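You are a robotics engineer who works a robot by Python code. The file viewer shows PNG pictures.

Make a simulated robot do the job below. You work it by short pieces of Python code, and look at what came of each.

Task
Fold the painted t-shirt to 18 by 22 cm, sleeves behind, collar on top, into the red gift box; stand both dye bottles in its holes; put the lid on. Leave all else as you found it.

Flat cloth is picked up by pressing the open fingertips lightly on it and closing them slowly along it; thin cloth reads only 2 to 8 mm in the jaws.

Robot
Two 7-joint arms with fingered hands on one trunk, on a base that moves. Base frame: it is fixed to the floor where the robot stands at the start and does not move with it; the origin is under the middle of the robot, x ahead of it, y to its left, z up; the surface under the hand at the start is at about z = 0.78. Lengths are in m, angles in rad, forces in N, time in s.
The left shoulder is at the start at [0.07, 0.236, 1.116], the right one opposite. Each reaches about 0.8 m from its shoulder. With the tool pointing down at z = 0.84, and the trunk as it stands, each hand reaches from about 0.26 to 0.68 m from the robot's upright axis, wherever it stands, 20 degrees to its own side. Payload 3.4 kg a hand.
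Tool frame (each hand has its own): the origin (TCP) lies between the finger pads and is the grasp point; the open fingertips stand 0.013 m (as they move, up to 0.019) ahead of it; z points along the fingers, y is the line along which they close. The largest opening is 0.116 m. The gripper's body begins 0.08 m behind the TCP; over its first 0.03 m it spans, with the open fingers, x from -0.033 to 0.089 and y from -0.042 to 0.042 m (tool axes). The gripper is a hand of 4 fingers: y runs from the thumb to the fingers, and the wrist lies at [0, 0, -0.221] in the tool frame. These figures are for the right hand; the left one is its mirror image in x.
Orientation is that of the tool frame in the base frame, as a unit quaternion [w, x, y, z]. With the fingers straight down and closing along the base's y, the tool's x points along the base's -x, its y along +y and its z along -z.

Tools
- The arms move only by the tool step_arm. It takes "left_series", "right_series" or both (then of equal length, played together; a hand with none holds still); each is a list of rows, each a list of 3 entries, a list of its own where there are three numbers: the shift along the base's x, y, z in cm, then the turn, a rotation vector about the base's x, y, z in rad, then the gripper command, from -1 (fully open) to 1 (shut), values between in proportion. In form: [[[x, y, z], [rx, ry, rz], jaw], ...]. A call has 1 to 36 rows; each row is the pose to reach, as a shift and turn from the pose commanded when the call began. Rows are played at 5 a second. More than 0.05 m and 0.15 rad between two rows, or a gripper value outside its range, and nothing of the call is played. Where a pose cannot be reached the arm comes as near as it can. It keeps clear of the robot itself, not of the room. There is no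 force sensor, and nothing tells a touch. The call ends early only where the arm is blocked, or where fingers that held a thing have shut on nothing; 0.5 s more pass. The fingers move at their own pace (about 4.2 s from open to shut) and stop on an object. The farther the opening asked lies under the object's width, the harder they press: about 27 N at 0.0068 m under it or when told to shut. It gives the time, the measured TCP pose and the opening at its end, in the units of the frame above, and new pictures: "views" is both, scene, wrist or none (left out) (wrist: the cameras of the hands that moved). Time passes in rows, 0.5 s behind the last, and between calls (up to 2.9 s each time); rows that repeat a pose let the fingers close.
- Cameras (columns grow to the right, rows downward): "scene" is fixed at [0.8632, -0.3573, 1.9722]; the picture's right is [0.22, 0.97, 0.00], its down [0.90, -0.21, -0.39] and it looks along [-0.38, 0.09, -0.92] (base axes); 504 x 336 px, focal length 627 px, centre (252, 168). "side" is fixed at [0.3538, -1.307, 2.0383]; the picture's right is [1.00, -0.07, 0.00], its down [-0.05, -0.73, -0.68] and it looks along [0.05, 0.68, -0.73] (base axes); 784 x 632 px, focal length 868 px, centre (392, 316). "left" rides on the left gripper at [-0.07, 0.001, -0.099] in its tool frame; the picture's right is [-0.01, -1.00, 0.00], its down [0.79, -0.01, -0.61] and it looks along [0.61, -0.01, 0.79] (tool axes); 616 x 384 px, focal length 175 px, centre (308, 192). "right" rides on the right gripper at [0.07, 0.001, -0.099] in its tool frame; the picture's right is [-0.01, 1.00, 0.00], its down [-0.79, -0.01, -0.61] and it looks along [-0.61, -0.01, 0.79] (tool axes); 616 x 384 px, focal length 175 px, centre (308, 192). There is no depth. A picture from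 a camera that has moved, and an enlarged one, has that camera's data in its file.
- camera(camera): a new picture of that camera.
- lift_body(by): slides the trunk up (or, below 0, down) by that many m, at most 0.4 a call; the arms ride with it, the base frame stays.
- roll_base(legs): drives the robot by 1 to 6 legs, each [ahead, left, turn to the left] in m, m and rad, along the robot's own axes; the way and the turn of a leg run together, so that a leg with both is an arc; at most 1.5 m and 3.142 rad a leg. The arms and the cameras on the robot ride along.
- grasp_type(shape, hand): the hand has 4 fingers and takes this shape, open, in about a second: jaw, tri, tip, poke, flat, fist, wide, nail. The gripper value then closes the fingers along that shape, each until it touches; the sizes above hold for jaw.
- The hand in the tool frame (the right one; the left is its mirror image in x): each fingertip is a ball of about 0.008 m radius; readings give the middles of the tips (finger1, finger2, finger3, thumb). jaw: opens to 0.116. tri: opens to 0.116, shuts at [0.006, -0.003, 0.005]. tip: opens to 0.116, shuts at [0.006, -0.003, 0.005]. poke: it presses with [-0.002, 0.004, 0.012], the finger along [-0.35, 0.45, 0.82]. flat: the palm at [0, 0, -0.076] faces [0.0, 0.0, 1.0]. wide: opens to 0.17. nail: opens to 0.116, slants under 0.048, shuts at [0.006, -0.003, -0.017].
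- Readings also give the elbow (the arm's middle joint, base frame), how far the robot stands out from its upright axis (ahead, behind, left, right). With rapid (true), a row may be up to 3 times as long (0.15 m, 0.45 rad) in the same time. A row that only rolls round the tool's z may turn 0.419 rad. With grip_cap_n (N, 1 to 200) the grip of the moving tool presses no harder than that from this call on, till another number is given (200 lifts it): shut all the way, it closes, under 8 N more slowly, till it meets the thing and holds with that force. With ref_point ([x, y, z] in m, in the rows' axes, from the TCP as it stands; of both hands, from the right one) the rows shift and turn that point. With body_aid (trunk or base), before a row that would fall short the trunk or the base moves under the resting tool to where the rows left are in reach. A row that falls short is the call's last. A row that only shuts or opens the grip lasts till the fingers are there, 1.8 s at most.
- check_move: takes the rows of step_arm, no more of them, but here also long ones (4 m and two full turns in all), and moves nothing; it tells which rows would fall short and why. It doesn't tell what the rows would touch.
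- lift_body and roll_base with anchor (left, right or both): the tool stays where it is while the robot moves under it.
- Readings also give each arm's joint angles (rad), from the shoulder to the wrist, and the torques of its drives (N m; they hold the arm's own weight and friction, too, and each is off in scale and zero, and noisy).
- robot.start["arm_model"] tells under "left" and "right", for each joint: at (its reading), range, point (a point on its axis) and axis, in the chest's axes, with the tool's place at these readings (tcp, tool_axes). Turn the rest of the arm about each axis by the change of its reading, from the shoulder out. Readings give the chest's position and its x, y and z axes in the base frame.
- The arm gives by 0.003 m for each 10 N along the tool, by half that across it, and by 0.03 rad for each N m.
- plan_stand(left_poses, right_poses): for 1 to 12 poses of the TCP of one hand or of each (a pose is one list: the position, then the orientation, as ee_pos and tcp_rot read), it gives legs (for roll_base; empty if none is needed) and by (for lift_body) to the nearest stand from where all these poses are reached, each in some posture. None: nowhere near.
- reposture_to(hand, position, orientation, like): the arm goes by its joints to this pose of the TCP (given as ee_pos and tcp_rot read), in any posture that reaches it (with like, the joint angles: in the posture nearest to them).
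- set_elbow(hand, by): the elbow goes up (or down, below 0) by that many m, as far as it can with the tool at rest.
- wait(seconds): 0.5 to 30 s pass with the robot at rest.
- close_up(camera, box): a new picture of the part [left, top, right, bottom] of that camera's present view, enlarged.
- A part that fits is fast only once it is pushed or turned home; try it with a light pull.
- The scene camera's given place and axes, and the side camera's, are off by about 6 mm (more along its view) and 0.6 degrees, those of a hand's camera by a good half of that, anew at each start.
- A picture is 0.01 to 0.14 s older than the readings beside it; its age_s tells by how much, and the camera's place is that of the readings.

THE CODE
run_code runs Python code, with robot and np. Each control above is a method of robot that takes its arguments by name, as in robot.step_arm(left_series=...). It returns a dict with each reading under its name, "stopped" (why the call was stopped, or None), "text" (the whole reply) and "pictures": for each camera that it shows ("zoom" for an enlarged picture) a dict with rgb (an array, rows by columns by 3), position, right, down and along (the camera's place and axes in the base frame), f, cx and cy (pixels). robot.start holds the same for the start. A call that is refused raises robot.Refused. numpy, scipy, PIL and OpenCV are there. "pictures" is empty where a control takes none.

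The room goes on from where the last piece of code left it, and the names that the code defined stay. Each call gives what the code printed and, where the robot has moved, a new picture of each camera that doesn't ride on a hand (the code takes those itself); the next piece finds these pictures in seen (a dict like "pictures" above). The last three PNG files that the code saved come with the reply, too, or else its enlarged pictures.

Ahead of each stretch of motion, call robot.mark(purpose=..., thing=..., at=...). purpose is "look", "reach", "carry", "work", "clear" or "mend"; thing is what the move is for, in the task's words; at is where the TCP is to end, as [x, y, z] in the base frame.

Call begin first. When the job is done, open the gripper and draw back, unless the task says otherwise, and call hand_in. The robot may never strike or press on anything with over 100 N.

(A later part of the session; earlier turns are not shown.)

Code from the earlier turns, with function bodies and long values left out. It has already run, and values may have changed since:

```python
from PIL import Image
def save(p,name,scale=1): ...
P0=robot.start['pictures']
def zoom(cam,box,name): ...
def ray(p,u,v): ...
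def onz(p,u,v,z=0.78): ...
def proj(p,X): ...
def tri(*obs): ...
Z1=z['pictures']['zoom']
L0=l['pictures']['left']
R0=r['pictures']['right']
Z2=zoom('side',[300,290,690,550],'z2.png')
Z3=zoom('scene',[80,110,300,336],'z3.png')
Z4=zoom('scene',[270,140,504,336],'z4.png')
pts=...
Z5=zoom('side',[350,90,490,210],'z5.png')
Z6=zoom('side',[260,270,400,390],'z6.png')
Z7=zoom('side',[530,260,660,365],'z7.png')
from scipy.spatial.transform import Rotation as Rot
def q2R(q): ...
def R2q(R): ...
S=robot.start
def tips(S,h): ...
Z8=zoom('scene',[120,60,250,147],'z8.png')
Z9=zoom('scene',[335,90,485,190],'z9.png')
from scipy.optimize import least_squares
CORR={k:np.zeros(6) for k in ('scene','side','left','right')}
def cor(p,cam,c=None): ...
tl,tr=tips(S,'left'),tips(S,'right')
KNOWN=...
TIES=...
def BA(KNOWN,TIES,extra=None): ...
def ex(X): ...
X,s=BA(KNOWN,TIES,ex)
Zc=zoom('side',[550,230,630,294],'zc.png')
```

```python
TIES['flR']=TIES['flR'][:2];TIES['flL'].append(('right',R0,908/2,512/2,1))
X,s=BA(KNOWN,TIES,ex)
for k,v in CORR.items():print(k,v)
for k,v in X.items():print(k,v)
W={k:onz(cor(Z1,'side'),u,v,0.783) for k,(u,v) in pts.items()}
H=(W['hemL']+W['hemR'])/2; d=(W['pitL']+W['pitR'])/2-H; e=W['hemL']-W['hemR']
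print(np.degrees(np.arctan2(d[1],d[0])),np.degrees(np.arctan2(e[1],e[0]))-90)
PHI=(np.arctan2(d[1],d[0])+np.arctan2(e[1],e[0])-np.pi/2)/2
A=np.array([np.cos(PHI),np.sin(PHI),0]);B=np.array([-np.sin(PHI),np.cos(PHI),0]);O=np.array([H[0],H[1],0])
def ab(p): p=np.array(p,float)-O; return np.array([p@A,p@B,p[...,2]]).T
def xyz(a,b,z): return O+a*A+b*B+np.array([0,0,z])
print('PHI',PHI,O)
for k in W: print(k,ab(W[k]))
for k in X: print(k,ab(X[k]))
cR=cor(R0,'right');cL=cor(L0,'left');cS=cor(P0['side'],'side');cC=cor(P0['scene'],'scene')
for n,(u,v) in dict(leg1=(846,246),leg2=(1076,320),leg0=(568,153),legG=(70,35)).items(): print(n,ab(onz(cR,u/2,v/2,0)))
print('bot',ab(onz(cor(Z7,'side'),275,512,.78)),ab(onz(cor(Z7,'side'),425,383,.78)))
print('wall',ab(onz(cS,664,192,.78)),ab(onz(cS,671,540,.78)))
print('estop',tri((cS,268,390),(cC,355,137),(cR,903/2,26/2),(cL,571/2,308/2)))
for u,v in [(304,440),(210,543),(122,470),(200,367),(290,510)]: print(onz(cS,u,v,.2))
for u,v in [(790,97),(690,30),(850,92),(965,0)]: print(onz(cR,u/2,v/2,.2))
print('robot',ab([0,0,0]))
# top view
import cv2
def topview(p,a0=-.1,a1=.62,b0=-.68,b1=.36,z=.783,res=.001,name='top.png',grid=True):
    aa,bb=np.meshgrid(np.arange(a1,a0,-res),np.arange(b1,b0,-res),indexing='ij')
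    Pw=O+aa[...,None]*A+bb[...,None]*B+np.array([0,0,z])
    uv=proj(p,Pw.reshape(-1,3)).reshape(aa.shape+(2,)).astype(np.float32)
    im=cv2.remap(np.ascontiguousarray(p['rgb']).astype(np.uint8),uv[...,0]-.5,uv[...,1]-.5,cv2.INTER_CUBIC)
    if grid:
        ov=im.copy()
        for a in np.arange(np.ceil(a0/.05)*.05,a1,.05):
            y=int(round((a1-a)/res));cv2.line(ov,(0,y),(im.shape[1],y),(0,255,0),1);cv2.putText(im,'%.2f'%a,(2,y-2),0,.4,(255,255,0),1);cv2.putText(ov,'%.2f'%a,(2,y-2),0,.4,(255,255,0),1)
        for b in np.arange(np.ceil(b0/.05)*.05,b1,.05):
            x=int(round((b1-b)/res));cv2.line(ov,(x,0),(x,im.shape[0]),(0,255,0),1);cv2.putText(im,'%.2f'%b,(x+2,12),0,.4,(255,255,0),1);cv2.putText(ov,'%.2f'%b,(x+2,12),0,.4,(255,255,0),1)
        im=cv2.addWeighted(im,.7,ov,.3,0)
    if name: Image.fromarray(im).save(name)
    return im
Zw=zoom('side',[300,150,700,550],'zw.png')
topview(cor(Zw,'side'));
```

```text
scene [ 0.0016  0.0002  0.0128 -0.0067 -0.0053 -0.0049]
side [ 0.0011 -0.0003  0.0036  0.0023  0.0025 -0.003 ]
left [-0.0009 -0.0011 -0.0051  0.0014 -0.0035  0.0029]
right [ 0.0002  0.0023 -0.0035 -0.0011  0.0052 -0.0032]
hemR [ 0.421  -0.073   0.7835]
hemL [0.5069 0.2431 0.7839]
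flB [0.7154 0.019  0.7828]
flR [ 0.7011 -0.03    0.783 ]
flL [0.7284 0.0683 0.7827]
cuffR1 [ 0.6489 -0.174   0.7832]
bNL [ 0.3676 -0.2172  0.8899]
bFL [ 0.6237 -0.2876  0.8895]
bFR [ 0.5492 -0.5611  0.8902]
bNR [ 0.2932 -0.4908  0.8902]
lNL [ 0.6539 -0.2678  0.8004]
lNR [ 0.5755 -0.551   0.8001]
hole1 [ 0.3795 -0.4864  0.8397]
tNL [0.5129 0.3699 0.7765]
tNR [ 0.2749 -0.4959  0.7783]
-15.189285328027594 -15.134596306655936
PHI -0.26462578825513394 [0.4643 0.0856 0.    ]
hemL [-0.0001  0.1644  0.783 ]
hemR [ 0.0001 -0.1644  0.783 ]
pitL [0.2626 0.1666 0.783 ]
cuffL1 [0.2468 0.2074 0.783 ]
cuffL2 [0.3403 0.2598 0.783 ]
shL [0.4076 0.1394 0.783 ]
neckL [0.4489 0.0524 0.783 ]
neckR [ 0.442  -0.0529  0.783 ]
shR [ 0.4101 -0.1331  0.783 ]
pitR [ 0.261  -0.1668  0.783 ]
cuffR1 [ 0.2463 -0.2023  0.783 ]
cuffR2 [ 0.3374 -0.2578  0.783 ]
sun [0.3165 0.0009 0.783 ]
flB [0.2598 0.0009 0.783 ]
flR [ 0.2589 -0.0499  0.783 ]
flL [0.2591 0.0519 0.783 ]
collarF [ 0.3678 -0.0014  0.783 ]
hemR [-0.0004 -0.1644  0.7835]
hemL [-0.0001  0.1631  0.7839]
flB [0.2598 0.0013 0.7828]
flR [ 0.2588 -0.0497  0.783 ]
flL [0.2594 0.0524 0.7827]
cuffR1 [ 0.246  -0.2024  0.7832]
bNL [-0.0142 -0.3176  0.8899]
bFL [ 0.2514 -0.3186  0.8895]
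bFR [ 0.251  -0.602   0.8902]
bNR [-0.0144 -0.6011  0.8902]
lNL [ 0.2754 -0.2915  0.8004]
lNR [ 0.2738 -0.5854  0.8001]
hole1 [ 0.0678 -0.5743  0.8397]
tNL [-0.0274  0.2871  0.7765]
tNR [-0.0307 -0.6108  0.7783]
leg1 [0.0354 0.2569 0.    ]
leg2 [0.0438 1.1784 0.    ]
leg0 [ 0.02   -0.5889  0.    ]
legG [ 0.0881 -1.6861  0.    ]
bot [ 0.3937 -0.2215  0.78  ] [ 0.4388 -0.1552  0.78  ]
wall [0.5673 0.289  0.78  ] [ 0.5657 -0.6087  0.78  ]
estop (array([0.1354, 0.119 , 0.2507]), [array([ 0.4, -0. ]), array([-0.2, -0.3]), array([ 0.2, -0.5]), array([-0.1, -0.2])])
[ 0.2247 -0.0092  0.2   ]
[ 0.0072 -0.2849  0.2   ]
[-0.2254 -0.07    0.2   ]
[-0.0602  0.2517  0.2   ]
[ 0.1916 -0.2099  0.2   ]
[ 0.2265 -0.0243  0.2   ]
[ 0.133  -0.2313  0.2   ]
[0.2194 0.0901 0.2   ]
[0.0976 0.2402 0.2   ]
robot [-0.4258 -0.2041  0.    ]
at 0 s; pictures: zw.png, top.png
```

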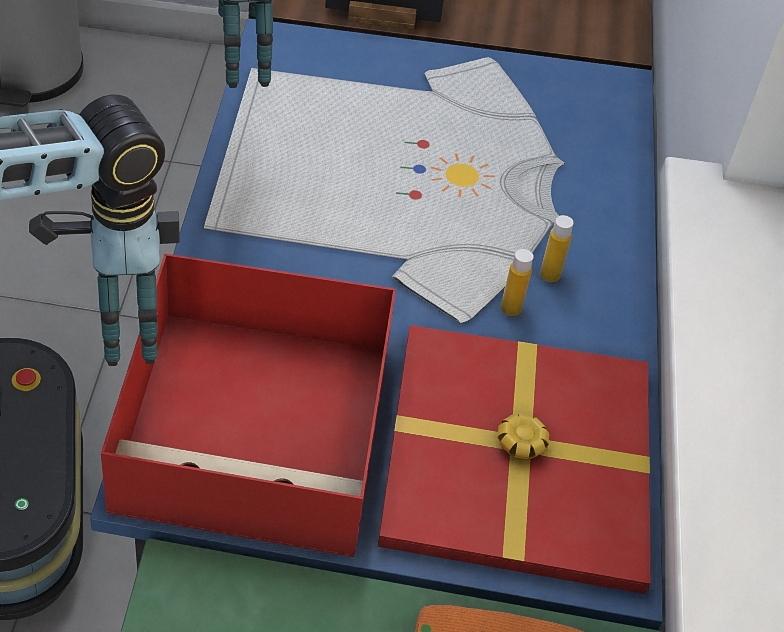

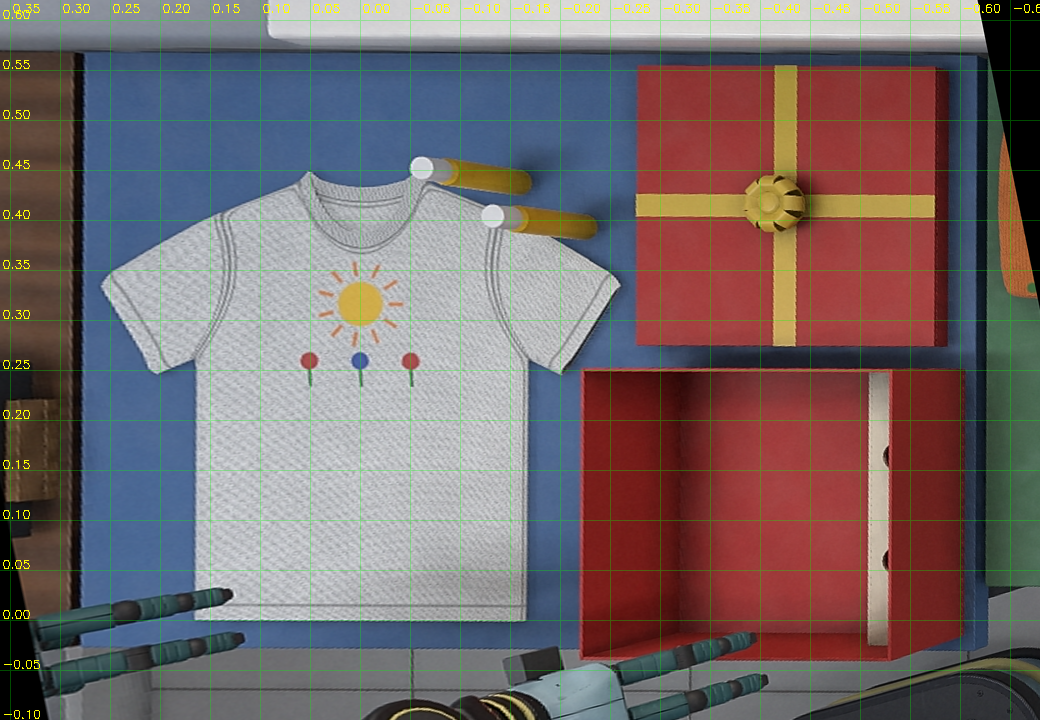

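```python
R0m=np.diag([-1.,1,-1])
def RZ(a): return Rot.from_rotvec([0,0,a]).as_matrix()
def ori(yaw=0,tb=0,ta=0):
    # fingers down; yaw from table axes; tb>0: fingers lean to +b ; ta>0: fingers lean to +a
    return RZ(PHI)@Rot.from_rotvec([tb,0,0]).as_matrix()@Rot.from_rotvec([0,-ta,0]).as_matrix()@RZ(yaw)@R0m
def g_of(w): return float(np.clip(1-w/0.058,-1,1))
ST=dict(robot.start)
def upd(r):
    for k,v in r.items():
        if k not in('pictures','text'): ST[k]=v
    return r
def pose(h): return np.array(ST[h+'_ee_pos']),q2R(ST[h+'_tcp_rot'])
def mkrows(h,seq,start=None):
    p0,Rr=start if start is not None else pose(h)
    return [[[float(x) for x in (p-p0)*100],[float(x) for x in Rot.from_matrix(R@Rr.T).as_rotvec()],float(g)] for p,R,g in seq]
def virt(stand,p,R):
    # pose p,R as seen from a stand (a0,b0,theta), put on the robot as it stands now
    x,y,hd=ST['robot x, y, heading'];c=xyz(stand[0],stand[1],0);M=RZ(hd-(PHI+stand[2]))
    return np.array([x,y,0])+M@(p-c),M@R
def test(stand,Ls,Rs):
    L=[virt(stand,xyz(*q[:3]),ori(*q[3:]))+(0,) for q in Ls];R=[virt(stand,xyz(*q[:3]),ori(*q[3:]))+(0,) for q in Rs]
    try: return robot.check_move(left_series=mkrows('left',L),right_series=mkrows('right',R))['text']
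    except robot.Refused as e: return 'REF '+str(e)
def seqs(an,af):
    Ls=[(an,-.05,.90),(an,-.09,.795),(an,.07,.96,0,.3),(an,-.09,.80),(an,0,.86),(an,.09,.795),(an,-.06,.95,0,-.45),(an,.09,.80,0,-.3)]
    Rs=[(af,-.05,.90),(af,-.09,.795),(af,.07,.96,0,.3),(af,-.09,.80),(af,0,.86),(af,.09,.795),(af,-.06,.95,0,-.45),(af,.09,.80,0,0)]
    return Ls,Rs
for st in [(-.233,-.046,np.radians(25)),(-.25,0,np.radians(25)),(-.26,.05,np.radians(20)),(-.24,0,np.radians(15))]:
    print(st,test(st,*seqs(.035,.385)),'\n')
```

```text
(-0.233, -0.046, np.float64(0.4363323129985824)) every row is in reach
left fingertips at the last pose, as now bent (base frame): [[0.341, 0.063, 0.776], [0.306, 0.079, 0.776], [0.254, -0.036, 0.815], [0.288, -0.052, 0.815]]
right fingertips at the last pose, as now bent (base frame): [[0.626, -0.064, 0.796], [0.661, -0.08, 0.796], [0.606, -0.2, 0.796], [0.571, -0.184, 0.796]] 

(-0.25, 0, np.float64(0.4363323129985824)) left hand would fall short: row 2, 4 (row 2: the arm would meet the robot's body; short by 0.028 m and 0.0 rad; another posture of the arm reaches the last pose; with body_aid the robot looks for a place from which the rows are in reach)
left fingertips at the last pose, as now bent (base frame): [[0.337, 0.014, 0.776], [0.302, 0.03, 0.776], [0.25, -0.085, 0.815], [0.284, -0.101, 0.815]]
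right fingertips at the last pose, as now bent (base frame): [[0.622, -0.113, 0.796], [0.657, -0.129, 0.796], [0.602, -0.249, 0.796], [0.567, -0.233, 0.796]] 

(-0.26, 0.05, np.float64(0.3490658503988659)) left hand would fall short: row 2, 3, 4, 5 (row 2: the arm would meet the robot's body; short by 0.105 m and 0.0 rad; another posture of the arm reaches the last pose; with body_aid the robot looks for a place from which the rows are in reach)
left fingertips at the last pose, as now bent (base frame): [[0.327, -0.007, 0.776], [0.292, 0.006, 0.776], [0.249, -0.113, 0.815], [0.285, -0.126, 0.815]]
right fingertips at the last pose, as now bent (base frame): [[0.623, -0.108, 0.796], [0.658, -0.121, 0.796], [0.614, -0.246, 0.796], [0.578, -0.233, 0.796]] 

(-0.24, 0, np.float64(0.2617993877991494)) right hand would fall short: row 6, 8 (row 6: the arm is stretched; short by 0.013 m and 0.0 rad; the last pose is in reach with the trunk moved by -0.05 m; with body_aid the robot looks for a place from which the rows are in reach)
left fingertips at the last pose, as now bent (base frame): [[0.32, 0.075, 0.776], [0.284, 0.085, 0.776], [0.252, -0.037, 0.815], [0.288, -0.047, 0.815]]
right fingertips at the last pose, as now bent (base frame): [[0.623, 0.0, 0.796], [0.66, -0.01, 0.796], [0.627, -0.137, 0.796], [0.59, -0.128, 0.796]]
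at 0 s; pictures: scene, side
```

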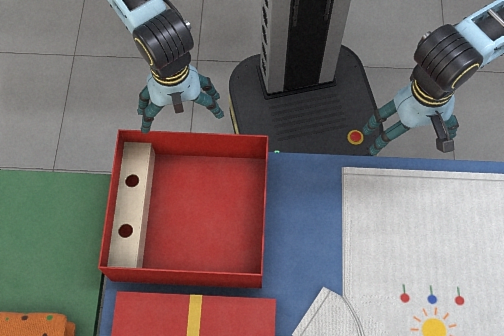

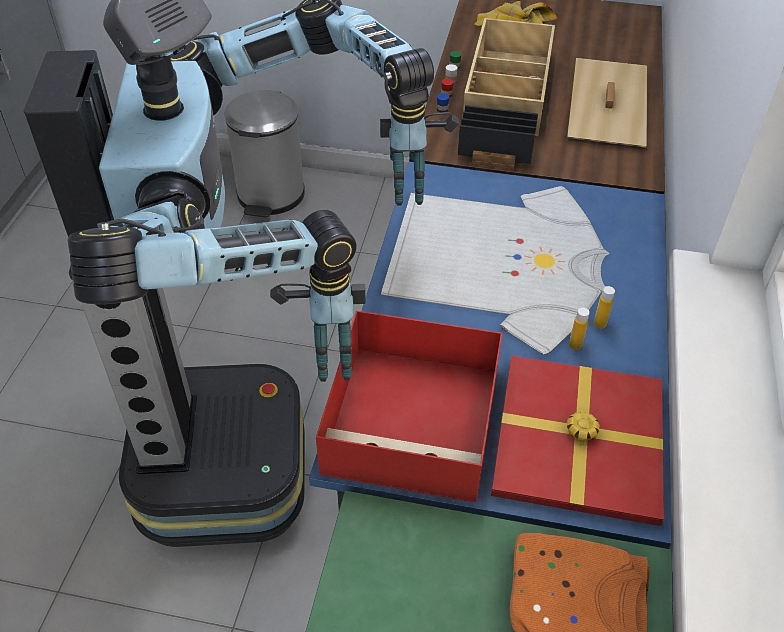

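```python
def full(an,af,hb=.068):
    Ls,Rs=seqs(an,af)
    Ls+=[(.05,.09,.86),(.222,hb,.86,-np.pi/2),(.222,hb,.797,-np.pi/2),(.222,hb,1.0,-np.pi/2),(.222,hb,1.15,-np.pi/2)]
    Rs+=[(af,.05,.86),(.222,-hb,.86,np.pi/2),(.222,-hb,.797,np.pi/2),(.222,-hb,1.0,np.pi/2),(.222,-hb,1.15,np.pi/2)]
    return Ls,Rs
for st in [(-.24,-.04,25),(-.25,-.04,25),(-.24,-.055,25),(-.24,-.025,25),(-.225,-.04,25),(-.245,-.035,28),(-.235,-.04,22)]:
    print(st,test((st[0],st[1],np.radians(st[2])),*full(.035,.385)).split('\nleft fingertips')[0],'\n')
```

```text
(-0.24, -0.04, 25) every row is in reach 

(-0.25, -0.04, 25) left hand would fall short: row 13 (row 13: the arm would meet the robot's body; short by 0.018 m and 0.0 rad; the last pose is in reach with the trunk moved by 0.15 m; with body_aid the robot looks for a place from which the rows are in reach) 

(-0.24, -0.055, 25) every row is in reach 

(-0.24, -0.025, 25) left hand would fall short: row 13 (row 13: the arm would meet the robot's body; short by 0.011 m and 0.0 rad; the last pose is in reach with the trunk moved by 0.1 m; with body_aid the robot looks for a place from which the rows are in reach) 

(-0.225, -0.04, 25) every row is in reach 

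(-0.245, -0.035, 28) left hand would fall short: row 13 (row 13: the arm would meet the robot's body; short by 0.05 m and 0.0 rad; the last pose is in reach with the trunk moved by 0.05 m; with body_aid the robot looks for a place from which the rows are in reach) 

(-0.235, -0.04, 22) every row is in reach
at 0 s; pictures: scene, side
```

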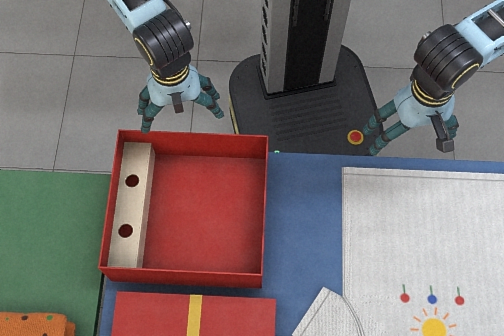

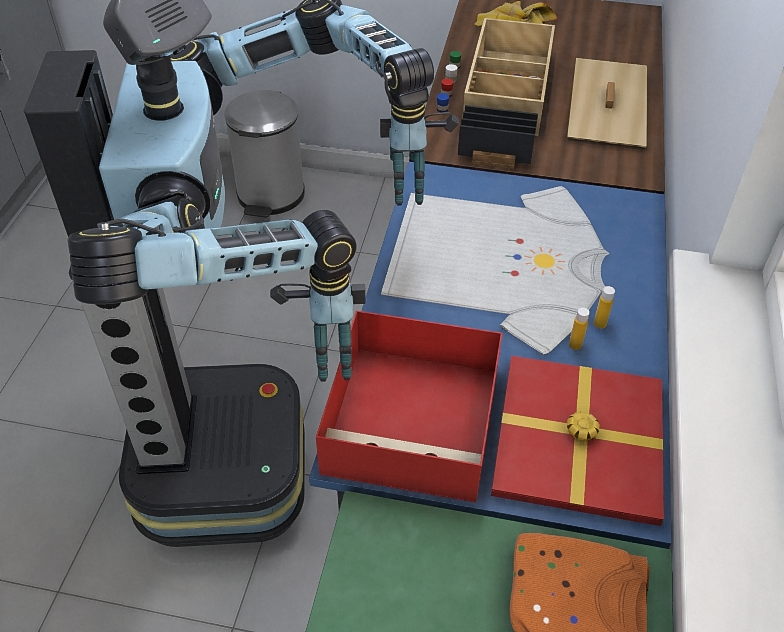

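```python
def leg_to(a0,b0,th):
    x,y,hd=ST['robot x, y, heading'];d=(RZ(-hd)@(xyz(a0,b0,0)-[x,y,0]))[:2];t=PHI+th-hd
    if abs(t)>1e-4:
        V=np.array([[np.sin(t),-(1-np.cos(t))],[1-np.cos(t),np.sin(t)]])/t;d=np.linalg.solve(V,d)
    return [float(d[0]),float(d[1]),float(t)]
def rep():
    for h in('left','right'):
        p,R=pose(h);Rt=RZ(-PHI)@R
        print(h,'ab',ab(p),'w',ST[h+'_gripper_width'],'z-axis',Rt[:,2].round(3),'x-axis',Rt[:,0].round(3),'\n  tips',np.array(ST[h+'_fingertips']).tolist(),'\n  q',ST[h+'_joint angles'],'tau',ST[h+'_joint torques'])
    x,y,hd=ST['robot x, y, heading'];print('base',ab([x,y,0]),np.degrees(hd-PHI),'chest z',ST['chest position'][2],'stopped',ST['stopped'],'t',ST['clock'])
lg=leg_to(-.238,-.05,np.radians(24));print(lg)
robot.mark(purpose='reach',thing='painted t-shirt',at=[float(v) for v in xyz(.385,-.09,.795)])
r=upd(robot.roll_base(legs=[lg]));rep()
```

```text
[0.23011375683955324, 0.07967144726849378, 0.14925323222350517]
left ab [0.2017 0.1357 1.027 ] w 0.1158 z-axis [-0.006 -0.    -1.   ] x-axis [-0.916 -0.401  0.006] 
  tips [[-0.0188, 0.066, 0.0051], [0.0186, 0.0663, 0.0054], [0.0187, -0.0655, 0.0054], [-0.0184, -0.0654, 0.0045]] 
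  q [1.874, 0.197, -1.548, 1.346, -1.295, 1.717, -0.4] tau [13.47, 1.83, 6.18, -0.54, 0.1, 0.09, 0.04]
right ab [ 0.2153 -0.2563  0.978 ] w 0.1158 z-axis [-0.004  0.001 -1.   ] x-axis [-0.914 -0.405  0.004] 
  tips [[0.0191, 0.0659, 0.0047], [-0.0196, 0.0667, 0.0046], [-0.0186, -0.0655, 0.0049], [0.019, -0.0662, 0.0054]] 
  q [0.354, 2.164, -0.293, 2.255, -1.058, 1.321, 1.993] tau [4.12, 8.03, 6.48, -1.82, -0.02, -0.1, -0.09]
base [-0.237 -0.056  0.   ] 23.92819508284336 chest z 1.1159 stopped None t 2.4
at 2 s; pictures: scene, side
```

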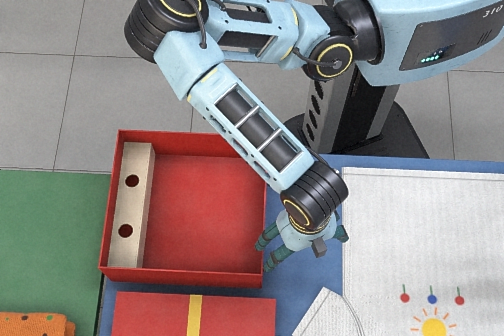

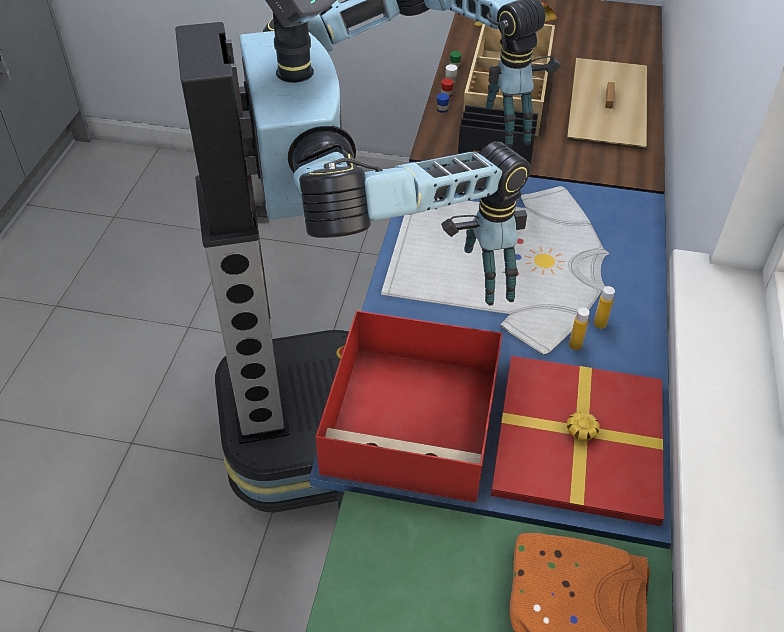

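```python
def cam(c): return robot.camera(camera=c)['pictures'][c]
def overlay(p,c,P,name,scale=2,col=(255,0,255)):
    im=np.array(Image.fromarray(np.asarray(p['rgb']).astype(np.uint8)).resize((int(p['rgb'].shape[1]*scale),int(p['rgb'].shape[0]*scale)),Image.LANCZOS))
    q=cor(p,c)
    for Xp in P:
        if (np.array(Xp)-q['position'])@q['along']<=0: continue
        u,v=proj(q,Xp)*scale
        if abs(u)<5000 and abs(v)<5000: cv2.drawMarker(im,(int(round(u-.5)),int(round(v-.5))),col,cv2.MARKER_CROSS,9,1)
    Image.fromarray(im).save(name)
L1=cam('left');R1=cam('right');S1=dict(ST)
allp=list(W.values())+list(X.values())
overlay(L1,'left',allp+list(tips(ST,'left')),'l.png');overlay(R1,'right',allp+list(tips(ST,'right')),'r.png')
Zs1=zoom('side',[400,90,690,324],'zs.png');overlay(Zs1,'side',list(tips(ST,'left'))+list(tips(ST,'right')),'zs.png',1.5)
```

```text
at 2 s; pictures: l.png, r.png, zs.png
```

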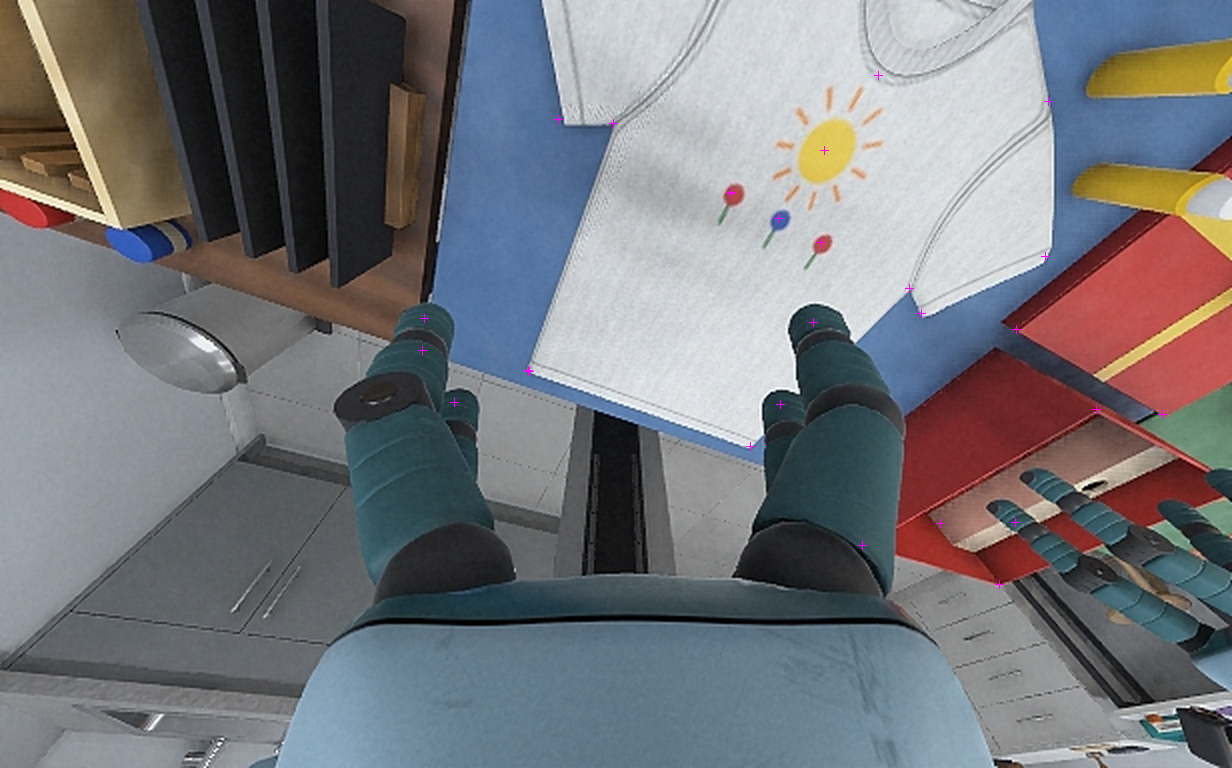

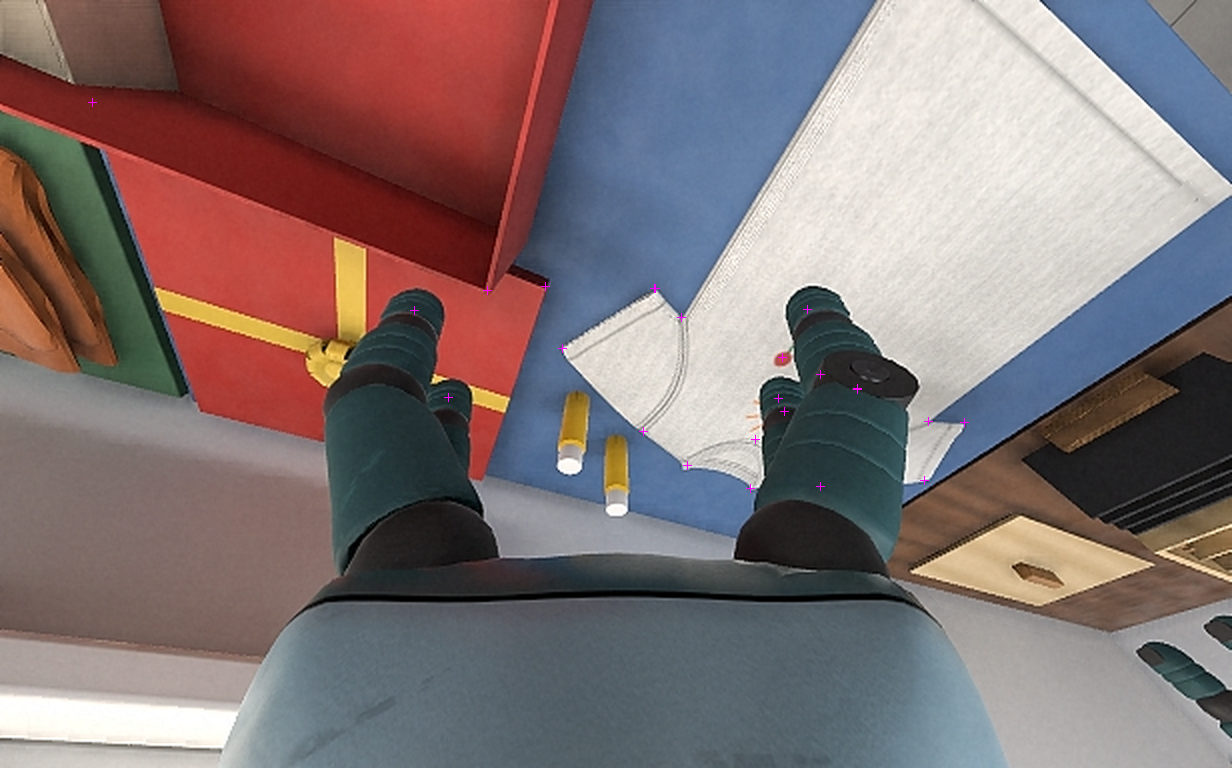

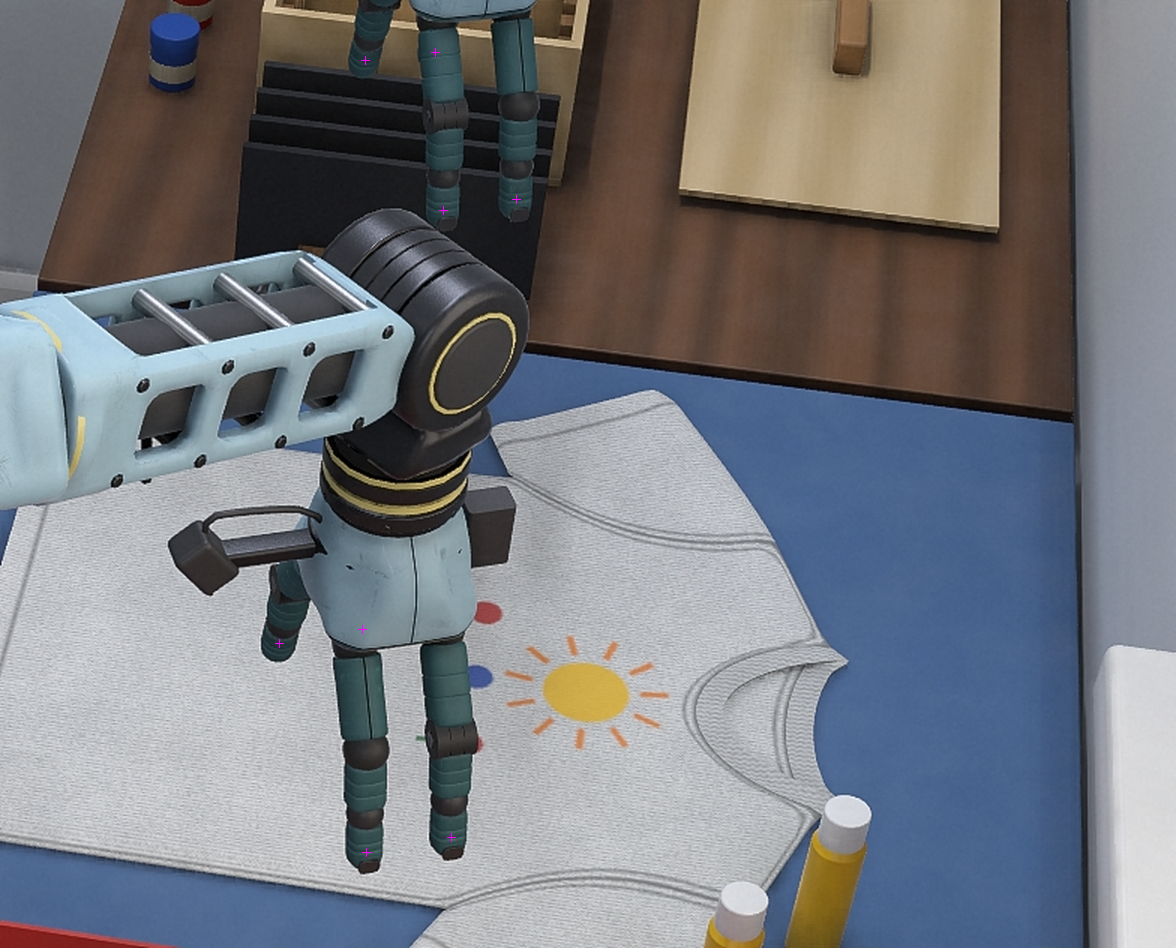

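```python
def add(n,*o): TIES.setdefault(n,[]).extend(o)
for n,(u,v) in dict(sun=(827,151),flL=(734,195),flB=(780,220),flR=(822,244),hemL=(531,370),hemR=(753,449),pitL=(614,125),cuffL1=(564,125),pitR=(911,291),cuffR1=(924,317),bFL=(1098,409),lNL=(1018,329)).items(): add(n,('left',L1,u/2,v/2,.6))
for n,(u,v) in dict(cuffR1=(656,290),pitR=(683,319),flR=(782,359),bFL=(490,290),lNL=(548,286),cap1=(570,465),cap2=(617,509),cuffL1=(964,424)).items(): add(n,('right',R1,u/2,v/2,.6))
for n in('sun','pitL','cuffL1','pitR'): add(n,('side',Z1)+pts[n]+(1.5,))
add('cap1',('side',Z7,323,313,2));add('cap2',('side',Z7,477,183,2))
tl1,tr1=tips(S1,'left'),tips(S1,'right')
KNOWN+=[('side',Zs1,443/1.5,210/1.5,tl1[2],2),('side',Zs1,515/1.5,200/1.5,tl1[3],2),('side',Zs1,364/1.5,851/1.5,tr1[3],2),('side',Zs1,449/1.5,838/1.5,tr1[2],2),('side',Zs1,279/1.5,643/1.5,tr1[0],2),
('left',L1,425/2,327/2,tl1[0],1.5),('left',L1,818/2,329/2,tl1[3],1.5),('left',L1,456/2,409/2,tl1[1],1.5),('left',L1,784/2,410/2,tl1[2],1.5),
('right',R1,414/2,313/2,tr1[3],1.5),('right',R1,815/2,311/2,tr1[0],1.5),('right',R1,449/2,399/2,tr1[2],1.5),('right',R1,782/2,398/2,tr1[1],1.5)]
def ex(X):
    r=[]
    for g,s in ((['hemR','hemL','flB','flR','flL','cuffR1','sun','pitL','pitR','cuffL1'],.0015),(['bNL','bFL','bFR','bNR'],.0007),(['lNL','lNR'],.0007),(['cap1','cap2'],.0007)):
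        zz=np.array([X[n][2] for n in g]);r+=list((zz-zz.mean())/s)
    return r
X,s=BA(KNOWN,TIES,ex)
for k,v in CORR.items():print(k,v)
for k,v in X.items():print(k,ab(v))
print(np.sort(np.abs(s.fun))[-8:])
from scipy.interpolate import PchipInterpolator
def path(h,wps,n,ease=True,start=None,w0=None):
    # wps: list of (u in 0..1, a,b,z,yaw,tb,ta,width); starts from the present pose
    p0,Rr=start if start is not None else pose(h)
    Rs=[ori(*w[4:7]) for w in wps];ref=Rs[len(Rs)//2]
    K=[np.r_[p0,Rot.from_matrix(Rr@ref.T).as_rotvec(),ST[h+'_gripper_width'] if w0 is None else w0]]+[np.r_[xyz(*w[1:4]),Rot.from_matrix(R@ref.T).as_rotvec(),w[7]] for w,R in zip(wps,Rs)]
    f=PchipInterpolator([0]+[w[0] for w in wps],np.array(K))
    t=np.arange(1,n+1)/n
    if ease: t=.5*t+.5*(3*t*t-2*t**3)
    return [(k[:3],Rot.from_rotvec(k[3:6]).as_matrix()@ref,g_of(k[6])) for k in f(t)]
CMD={}
def go(L=None,R=None,track=False,check=True,**kw):
    args={}
    for h,sq in(('left',L),('right',R)):
        if sq is not None: args[h+'_series']=mkrows(h,sq,CMD[h] if track else None)
    if check:
        t=robot.check_move(**args)['text']
        if not t.startswith('every row is in reach'): print('NOT PLAYED:',t);return None
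    r=upd(robot.step_arm(**args,**kw))
    for h,sq in(('left',L),('right',R)):
        if sq is not None: CMD[h]=sq[-1][:2]
    if r['stopped']: print('STOPPED',r['stopped'],r['text'])
    return r
def mark(pu,th,a,b,z): robot.mark(purpose=pu,thing=th,at=[float(v) for v in xyz(a,b,z)])
```

```text
scene [ 0.0024 -0.0005  0.0133 -0.0077 -0.0059 -0.0047]
side [ 0.0002 -0.0006  0.0029  0.002   0.0032 -0.0032]
left [-0.0016 -0.0034 -0.0048  0.0013 -0.0049  0.0047]
right [-0.0011  0.0016 -0.0019 -0.0005  0.0071 -0.0022]
hemR [ 0.0002 -0.1645  0.7832]
hemL [0.0014 0.164  0.7831]
flB [0.2601 0.0011 0.783 ]
flR [ 0.2594 -0.0498  0.783 ]
flL [0.2599 0.0518 0.7831]
cuffR1 [ 0.2463 -0.2026  0.784 ]
bNL [-0.0141 -0.3172  0.889 ]
bFL [ 0.2514 -0.318   0.8885]
bFR [ 0.2512 -0.6017  0.8892]
bNR [-0.0144 -0.601   0.8891]
lNL [ 0.2756 -0.2907  0.7992]
lNR [ 0.2741 -0.5853  0.7992]
hole1 [ 0.0677 -0.5745  0.8378]
tNL [-0.0275  0.2919  0.7722]
tNR [-0.0306 -0.6108  0.7778]
sun [0.3173 0.0008 0.7832]
pitL [0.2629 0.1672 0.783 ]
cuffL1 [0.2471 0.2035 0.7846]
pitR [ 0.261  -0.1663  0.7833]
cap1 [ 0.3942 -0.2219  0.8732]
cap2 [ 0.439  -0.1558  0.8733]
[1.3553 1.4835 1.5465 1.6598 1.7158 1.7704 1.8047 1.8378]
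at 2 s; pictures: none, as the robot has not moved
```

```python
AN,AF,FB=.035,.385,.091
mark('reach','painted t-shirt',AF,-FB,.812)
L=path('left',[(.35,.12,.02,.95,0,0,0,.075),(.7,.045,-.08,.87,0,0,0,.048),(1,AN,-FB,.812,0,0,0,.048)],20)
R=path('right',[(.35,.30,-.15,.965,0,0,0,.075),(.7,.375,-.09,.91,0,0,0,.048),(1,AF,-FB,.812,0,0,0,.048)],20)
r=go(L,R,views='wrist');rep()
L2=r['pictures']['left'];R2=r['pictures']['right'];S2=dict(ST)
save(L2,'l.png',2);save(R2,'r.png',2);Zs=zoom('side',[370,170,650,396],'zs.png')
```

```text
left ab [ 0.0331 -0.091   0.813 ] w 0.0477 z-axis [ 0.001 -0.004 -1.   ] x-axis [-1.    -0.002 -0.001] 
  tips [[-0.0186, 0.0322, 0.0048], [0.0192, 0.0321, 0.0047], [0.0186, -0.0323, 0.0055], [-0.0194, -0.0318, 0.0053]] 
  q [1.6, -0.276, -1.833, 1.738, -1.59, 1.297, 0.028] tau [8.96, 1.06, 6.46, 0.73, 0.02, 0.13, 0.07]
right ab [ 0.383  -0.0931  0.8131] w 0.0469 z-axis [ 0.004  0.001 -1.   ] x-axis [-1.    -0.004 -0.004] 
  tips [[0.0196, 0.0313, 0.0057], [-0.0184, 0.031, 0.0048], [-0.0186, -0.0317, 0.0056], [0.0185, -0.0309, 0.0057]] 
  q [-1.155, 2.562, 0.595, 1.367, -0.993, 0.983, 2.417] tau [10.68, 1.92, 6.18, -2.12, -0.1, -0.01, -0.05]
base [-0.237 -0.056  0.   ] 23.92819508284336 chest z 1.1166 stopped None t 7.7
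at 8 s; pictures: scene, side, l.png, r.png, zs.png
```

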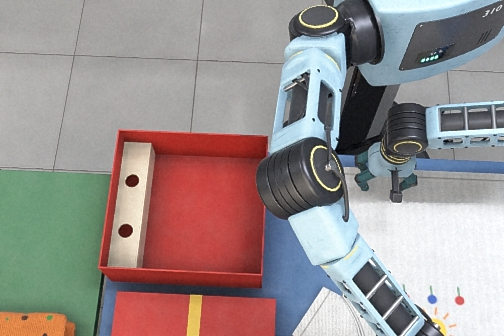

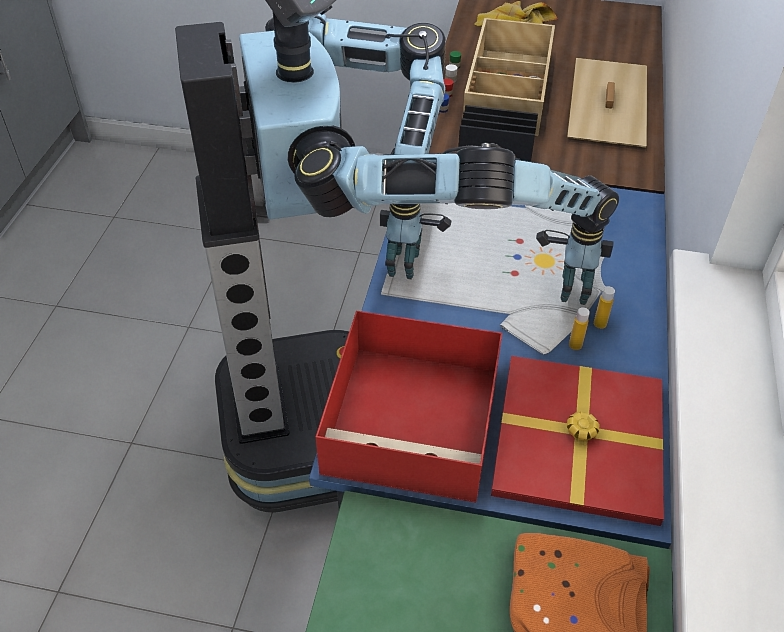

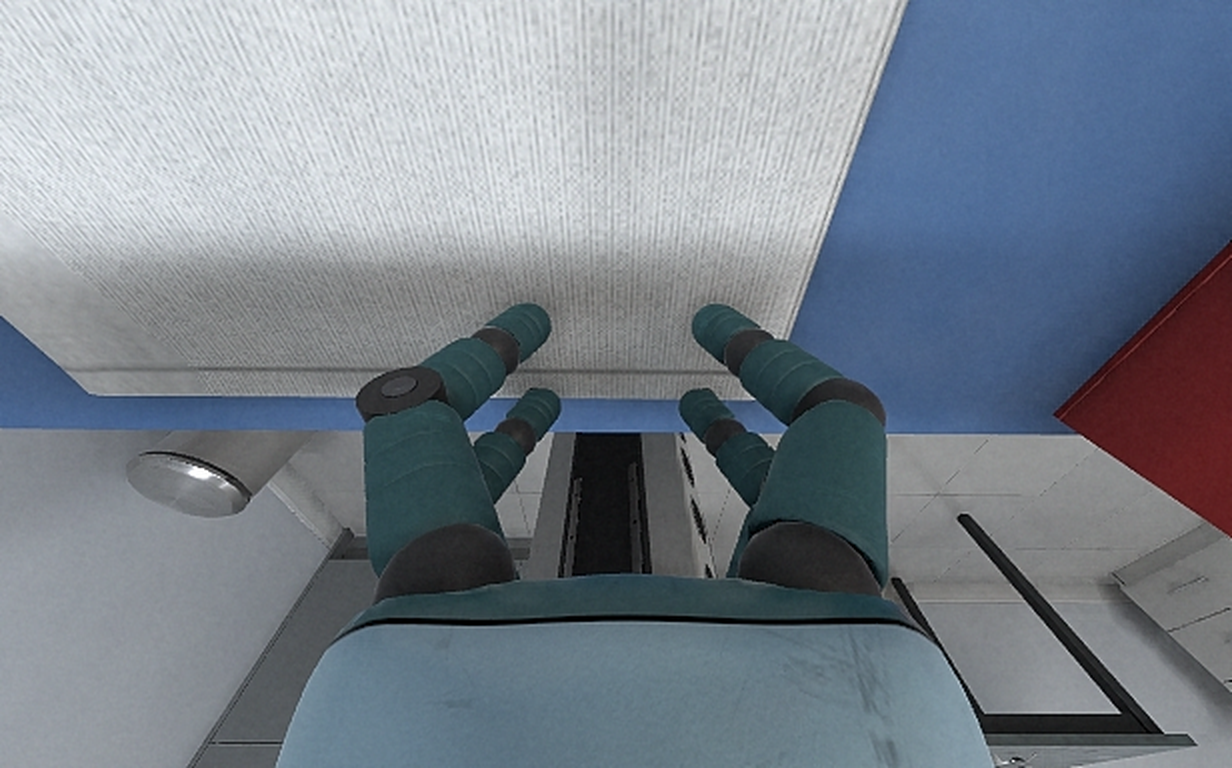

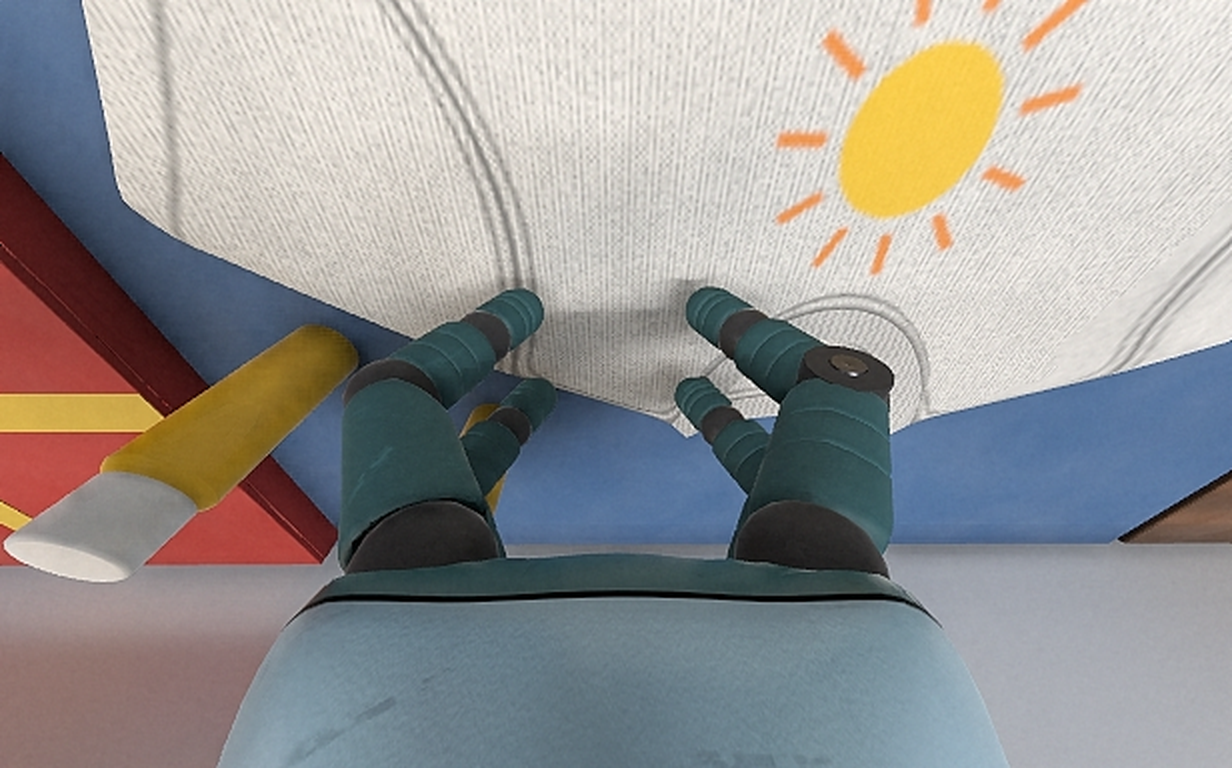

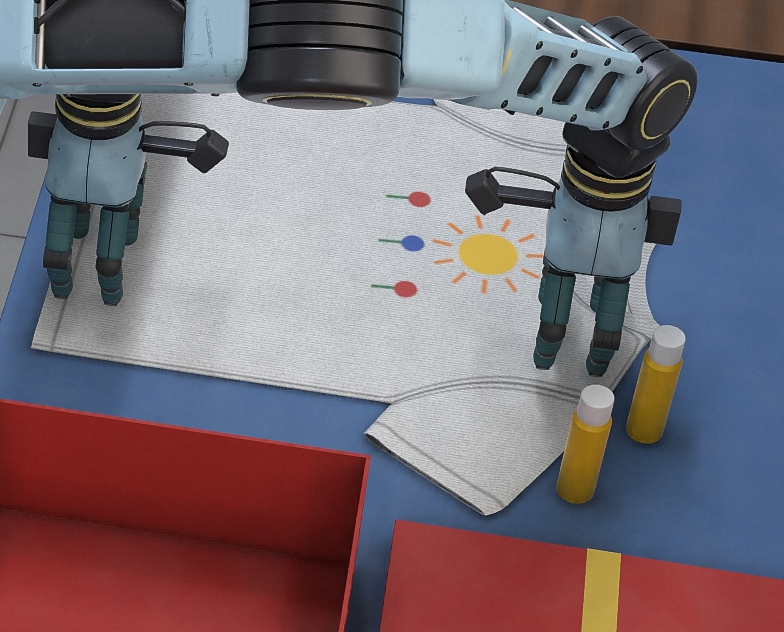

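```python
add('hemL',('left',L2,90/2,394/2,.8))
add('sun',('right',R2,916/2,137/2,2))
add('neckR',('right',R2,688/2,436/2,.7),('side',Zc,0,0,1e4),('right',R1,688/2,464/2,.8))
TIES['neckR']=[t for t in TIES['neckR'] if t[4]<100]
add('bNLb',('left',L2,1055/2,415/2,.7),('left',L0,822/2,303/2,3))
add('cap1',('right',R2,68/2,557/2,1.5))
add('lNLb',('right',R1,548/2,277/2,1.5),('left',L1,1003/2,323/2,.8))
tl2,tr2=tips(S2,'left'),tips(S2,'right')
KNOWN+=[('left',L2,526/2,327/2,tl2[0],1.5),('left',L2,717/2,328/2,tl2[3],1.5),('left',L2,539/2,408/2,tl2[1],1.5),('left',L2,701/2,409/2,tl2[2],1.5),
('right',R2,518/2,313/2,tr2[3],1.5),('right',R2,711/2,311/2,tr2[0],1.5),('right',R2,533/2,398/2,tr2[2],1.5),('right',R2,696/2,398/2,tr2[1],1.5)]
X,s=BA(KNOWN,TIES,ex)
for k,v in CORR.items():print(k,v)
for k,v in X.items():print(k,ab(v))
print(np.sort(np.abs(s.fun))[-8:])
# box bottom corner lies under the top corner
for z_ in(.776,.778,.78,.782): print(z_,ab(onz(cor(L2,'left'),1055/2,415/2,z_)),ab(onz(cor(L2,'left'),600/2,432/2,z_)),ab(onz(cor(L2,'left'),600/2,398/2,z_+.003)))
def fold_paths(sg,an,af,z0,zend,h=.165,inn=.15,tilt=.3):
    pass
t=robot.check_move(right_series=mkrows('right',[(xyz(*q[:3]),ori(*q[3:]),0) for q in full(AN,AF)[1][1:]]),left_series=mkrows('left',[(xyz(*q[:3]),ori(*q[3:]),0) for q in full(AN,AF)[0][1:]]))['text'];print(t)
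```

```text
scene [ 0.0024 -0.0007  0.0131 -0.0079 -0.0059 -0.0048]
side [ 0.0002 -0.0013  0.0024  0.0015  0.0032 -0.0035]
left [-0.0016 -0.0033 -0.0052  0.0012 -0.0056  0.0041]
right [-0.001   0.0013 -0.0018 -0.0016  0.0068 -0.0024]
hemR [ 0.0002 -0.1644  0.7828]
hemL [0.0012 0.1647 0.7821]
flB [0.2602 0.0013 0.7827]
flR [ 0.2595 -0.0497  0.7827]
flL [0.26   0.052  0.7828]
cuffR1 [ 0.2464 -0.2025  0.7837]
bNL [-0.0141 -0.3172  0.8889]
bFL [ 0.2514 -0.3179  0.8884]
bFR [ 0.2513 -0.6017  0.889 ]
bNR [-0.0144 -0.601   0.889 ]
lNL [ 0.2757 -0.2906  0.799 ]
lNR [ 0.2743 -0.5853  0.799 ]
hole1 [ 0.0677 -0.5745  0.8377]
tNL [-0.0283  0.2959  0.769 ]
tNR [-0.0305 -0.6108  0.7775]
sun [0.3175 0.0006 0.7825]
pitL [0.2629 0.1675 0.7825]
cuffL1 [0.2472 0.2039 0.7842]
pitR [ 0.2611 -0.1662  0.783 ]
cap1 [ 0.3943 -0.222   0.8733]
cap2 [ 0.4391 -0.1559  0.8734]
neckR [ 0.4399 -0.0564  0.7908]
bNLb [ 0.0041 -0.2835  0.7992]
lNLb [ 0.2748 -0.2929  0.781 ]
[1.5223 1.5318 1.6413 1.7325 1.7785 1.8099 3.3306 3.6921]
0.776 [-0.0171 -0.323   0.776 ] [-0.0301 -0.0806  0.776 ] [-0.0033 -0.0814  0.779 ]
0.778 [-0.0153 -0.3196  0.778 ] [-0.0281 -0.0807  0.778 ] [-0.0016 -0.0815  0.781 ]
0.78 [-0.0135 -0.3162  0.78  ] [-0.0261 -0.0809  0.78  ] [ 0.     -0.0816  0.783 ]
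0.782 [-0.0117 -0.3128  0.782 ] [-0.0241 -0.081   0.782 ] [ 0.0017 -0.0817  0.785 ]
right hand would fall short: row 1, 2, 3, 4, 5, 6, 7, 8, 9 (row 1: joint 1, 2 at its end (1 is at the shoulder); short by 0.02 m and 0.017 rad; another posture of the arm reaches the last pose; with body_aid the robot looks for a place from which the rows are in reach)
left fingertips at the last pose, as now bent (base frame): [[0.722, 0.066, 1.145], [0.732, 0.103, 1.145], [0.67, 0.12, 1.145], [0.66, 0.083, 1.145]]
right fingertips at the last pose, as now bent (base frame): [[0.626, -0.046, 1.145], [0.636, -0.01, 1.145], [0.696, -0.026, 1.145], [0.687, -0.063, 1.145]]
at 8 s; pictures: scene, side
```

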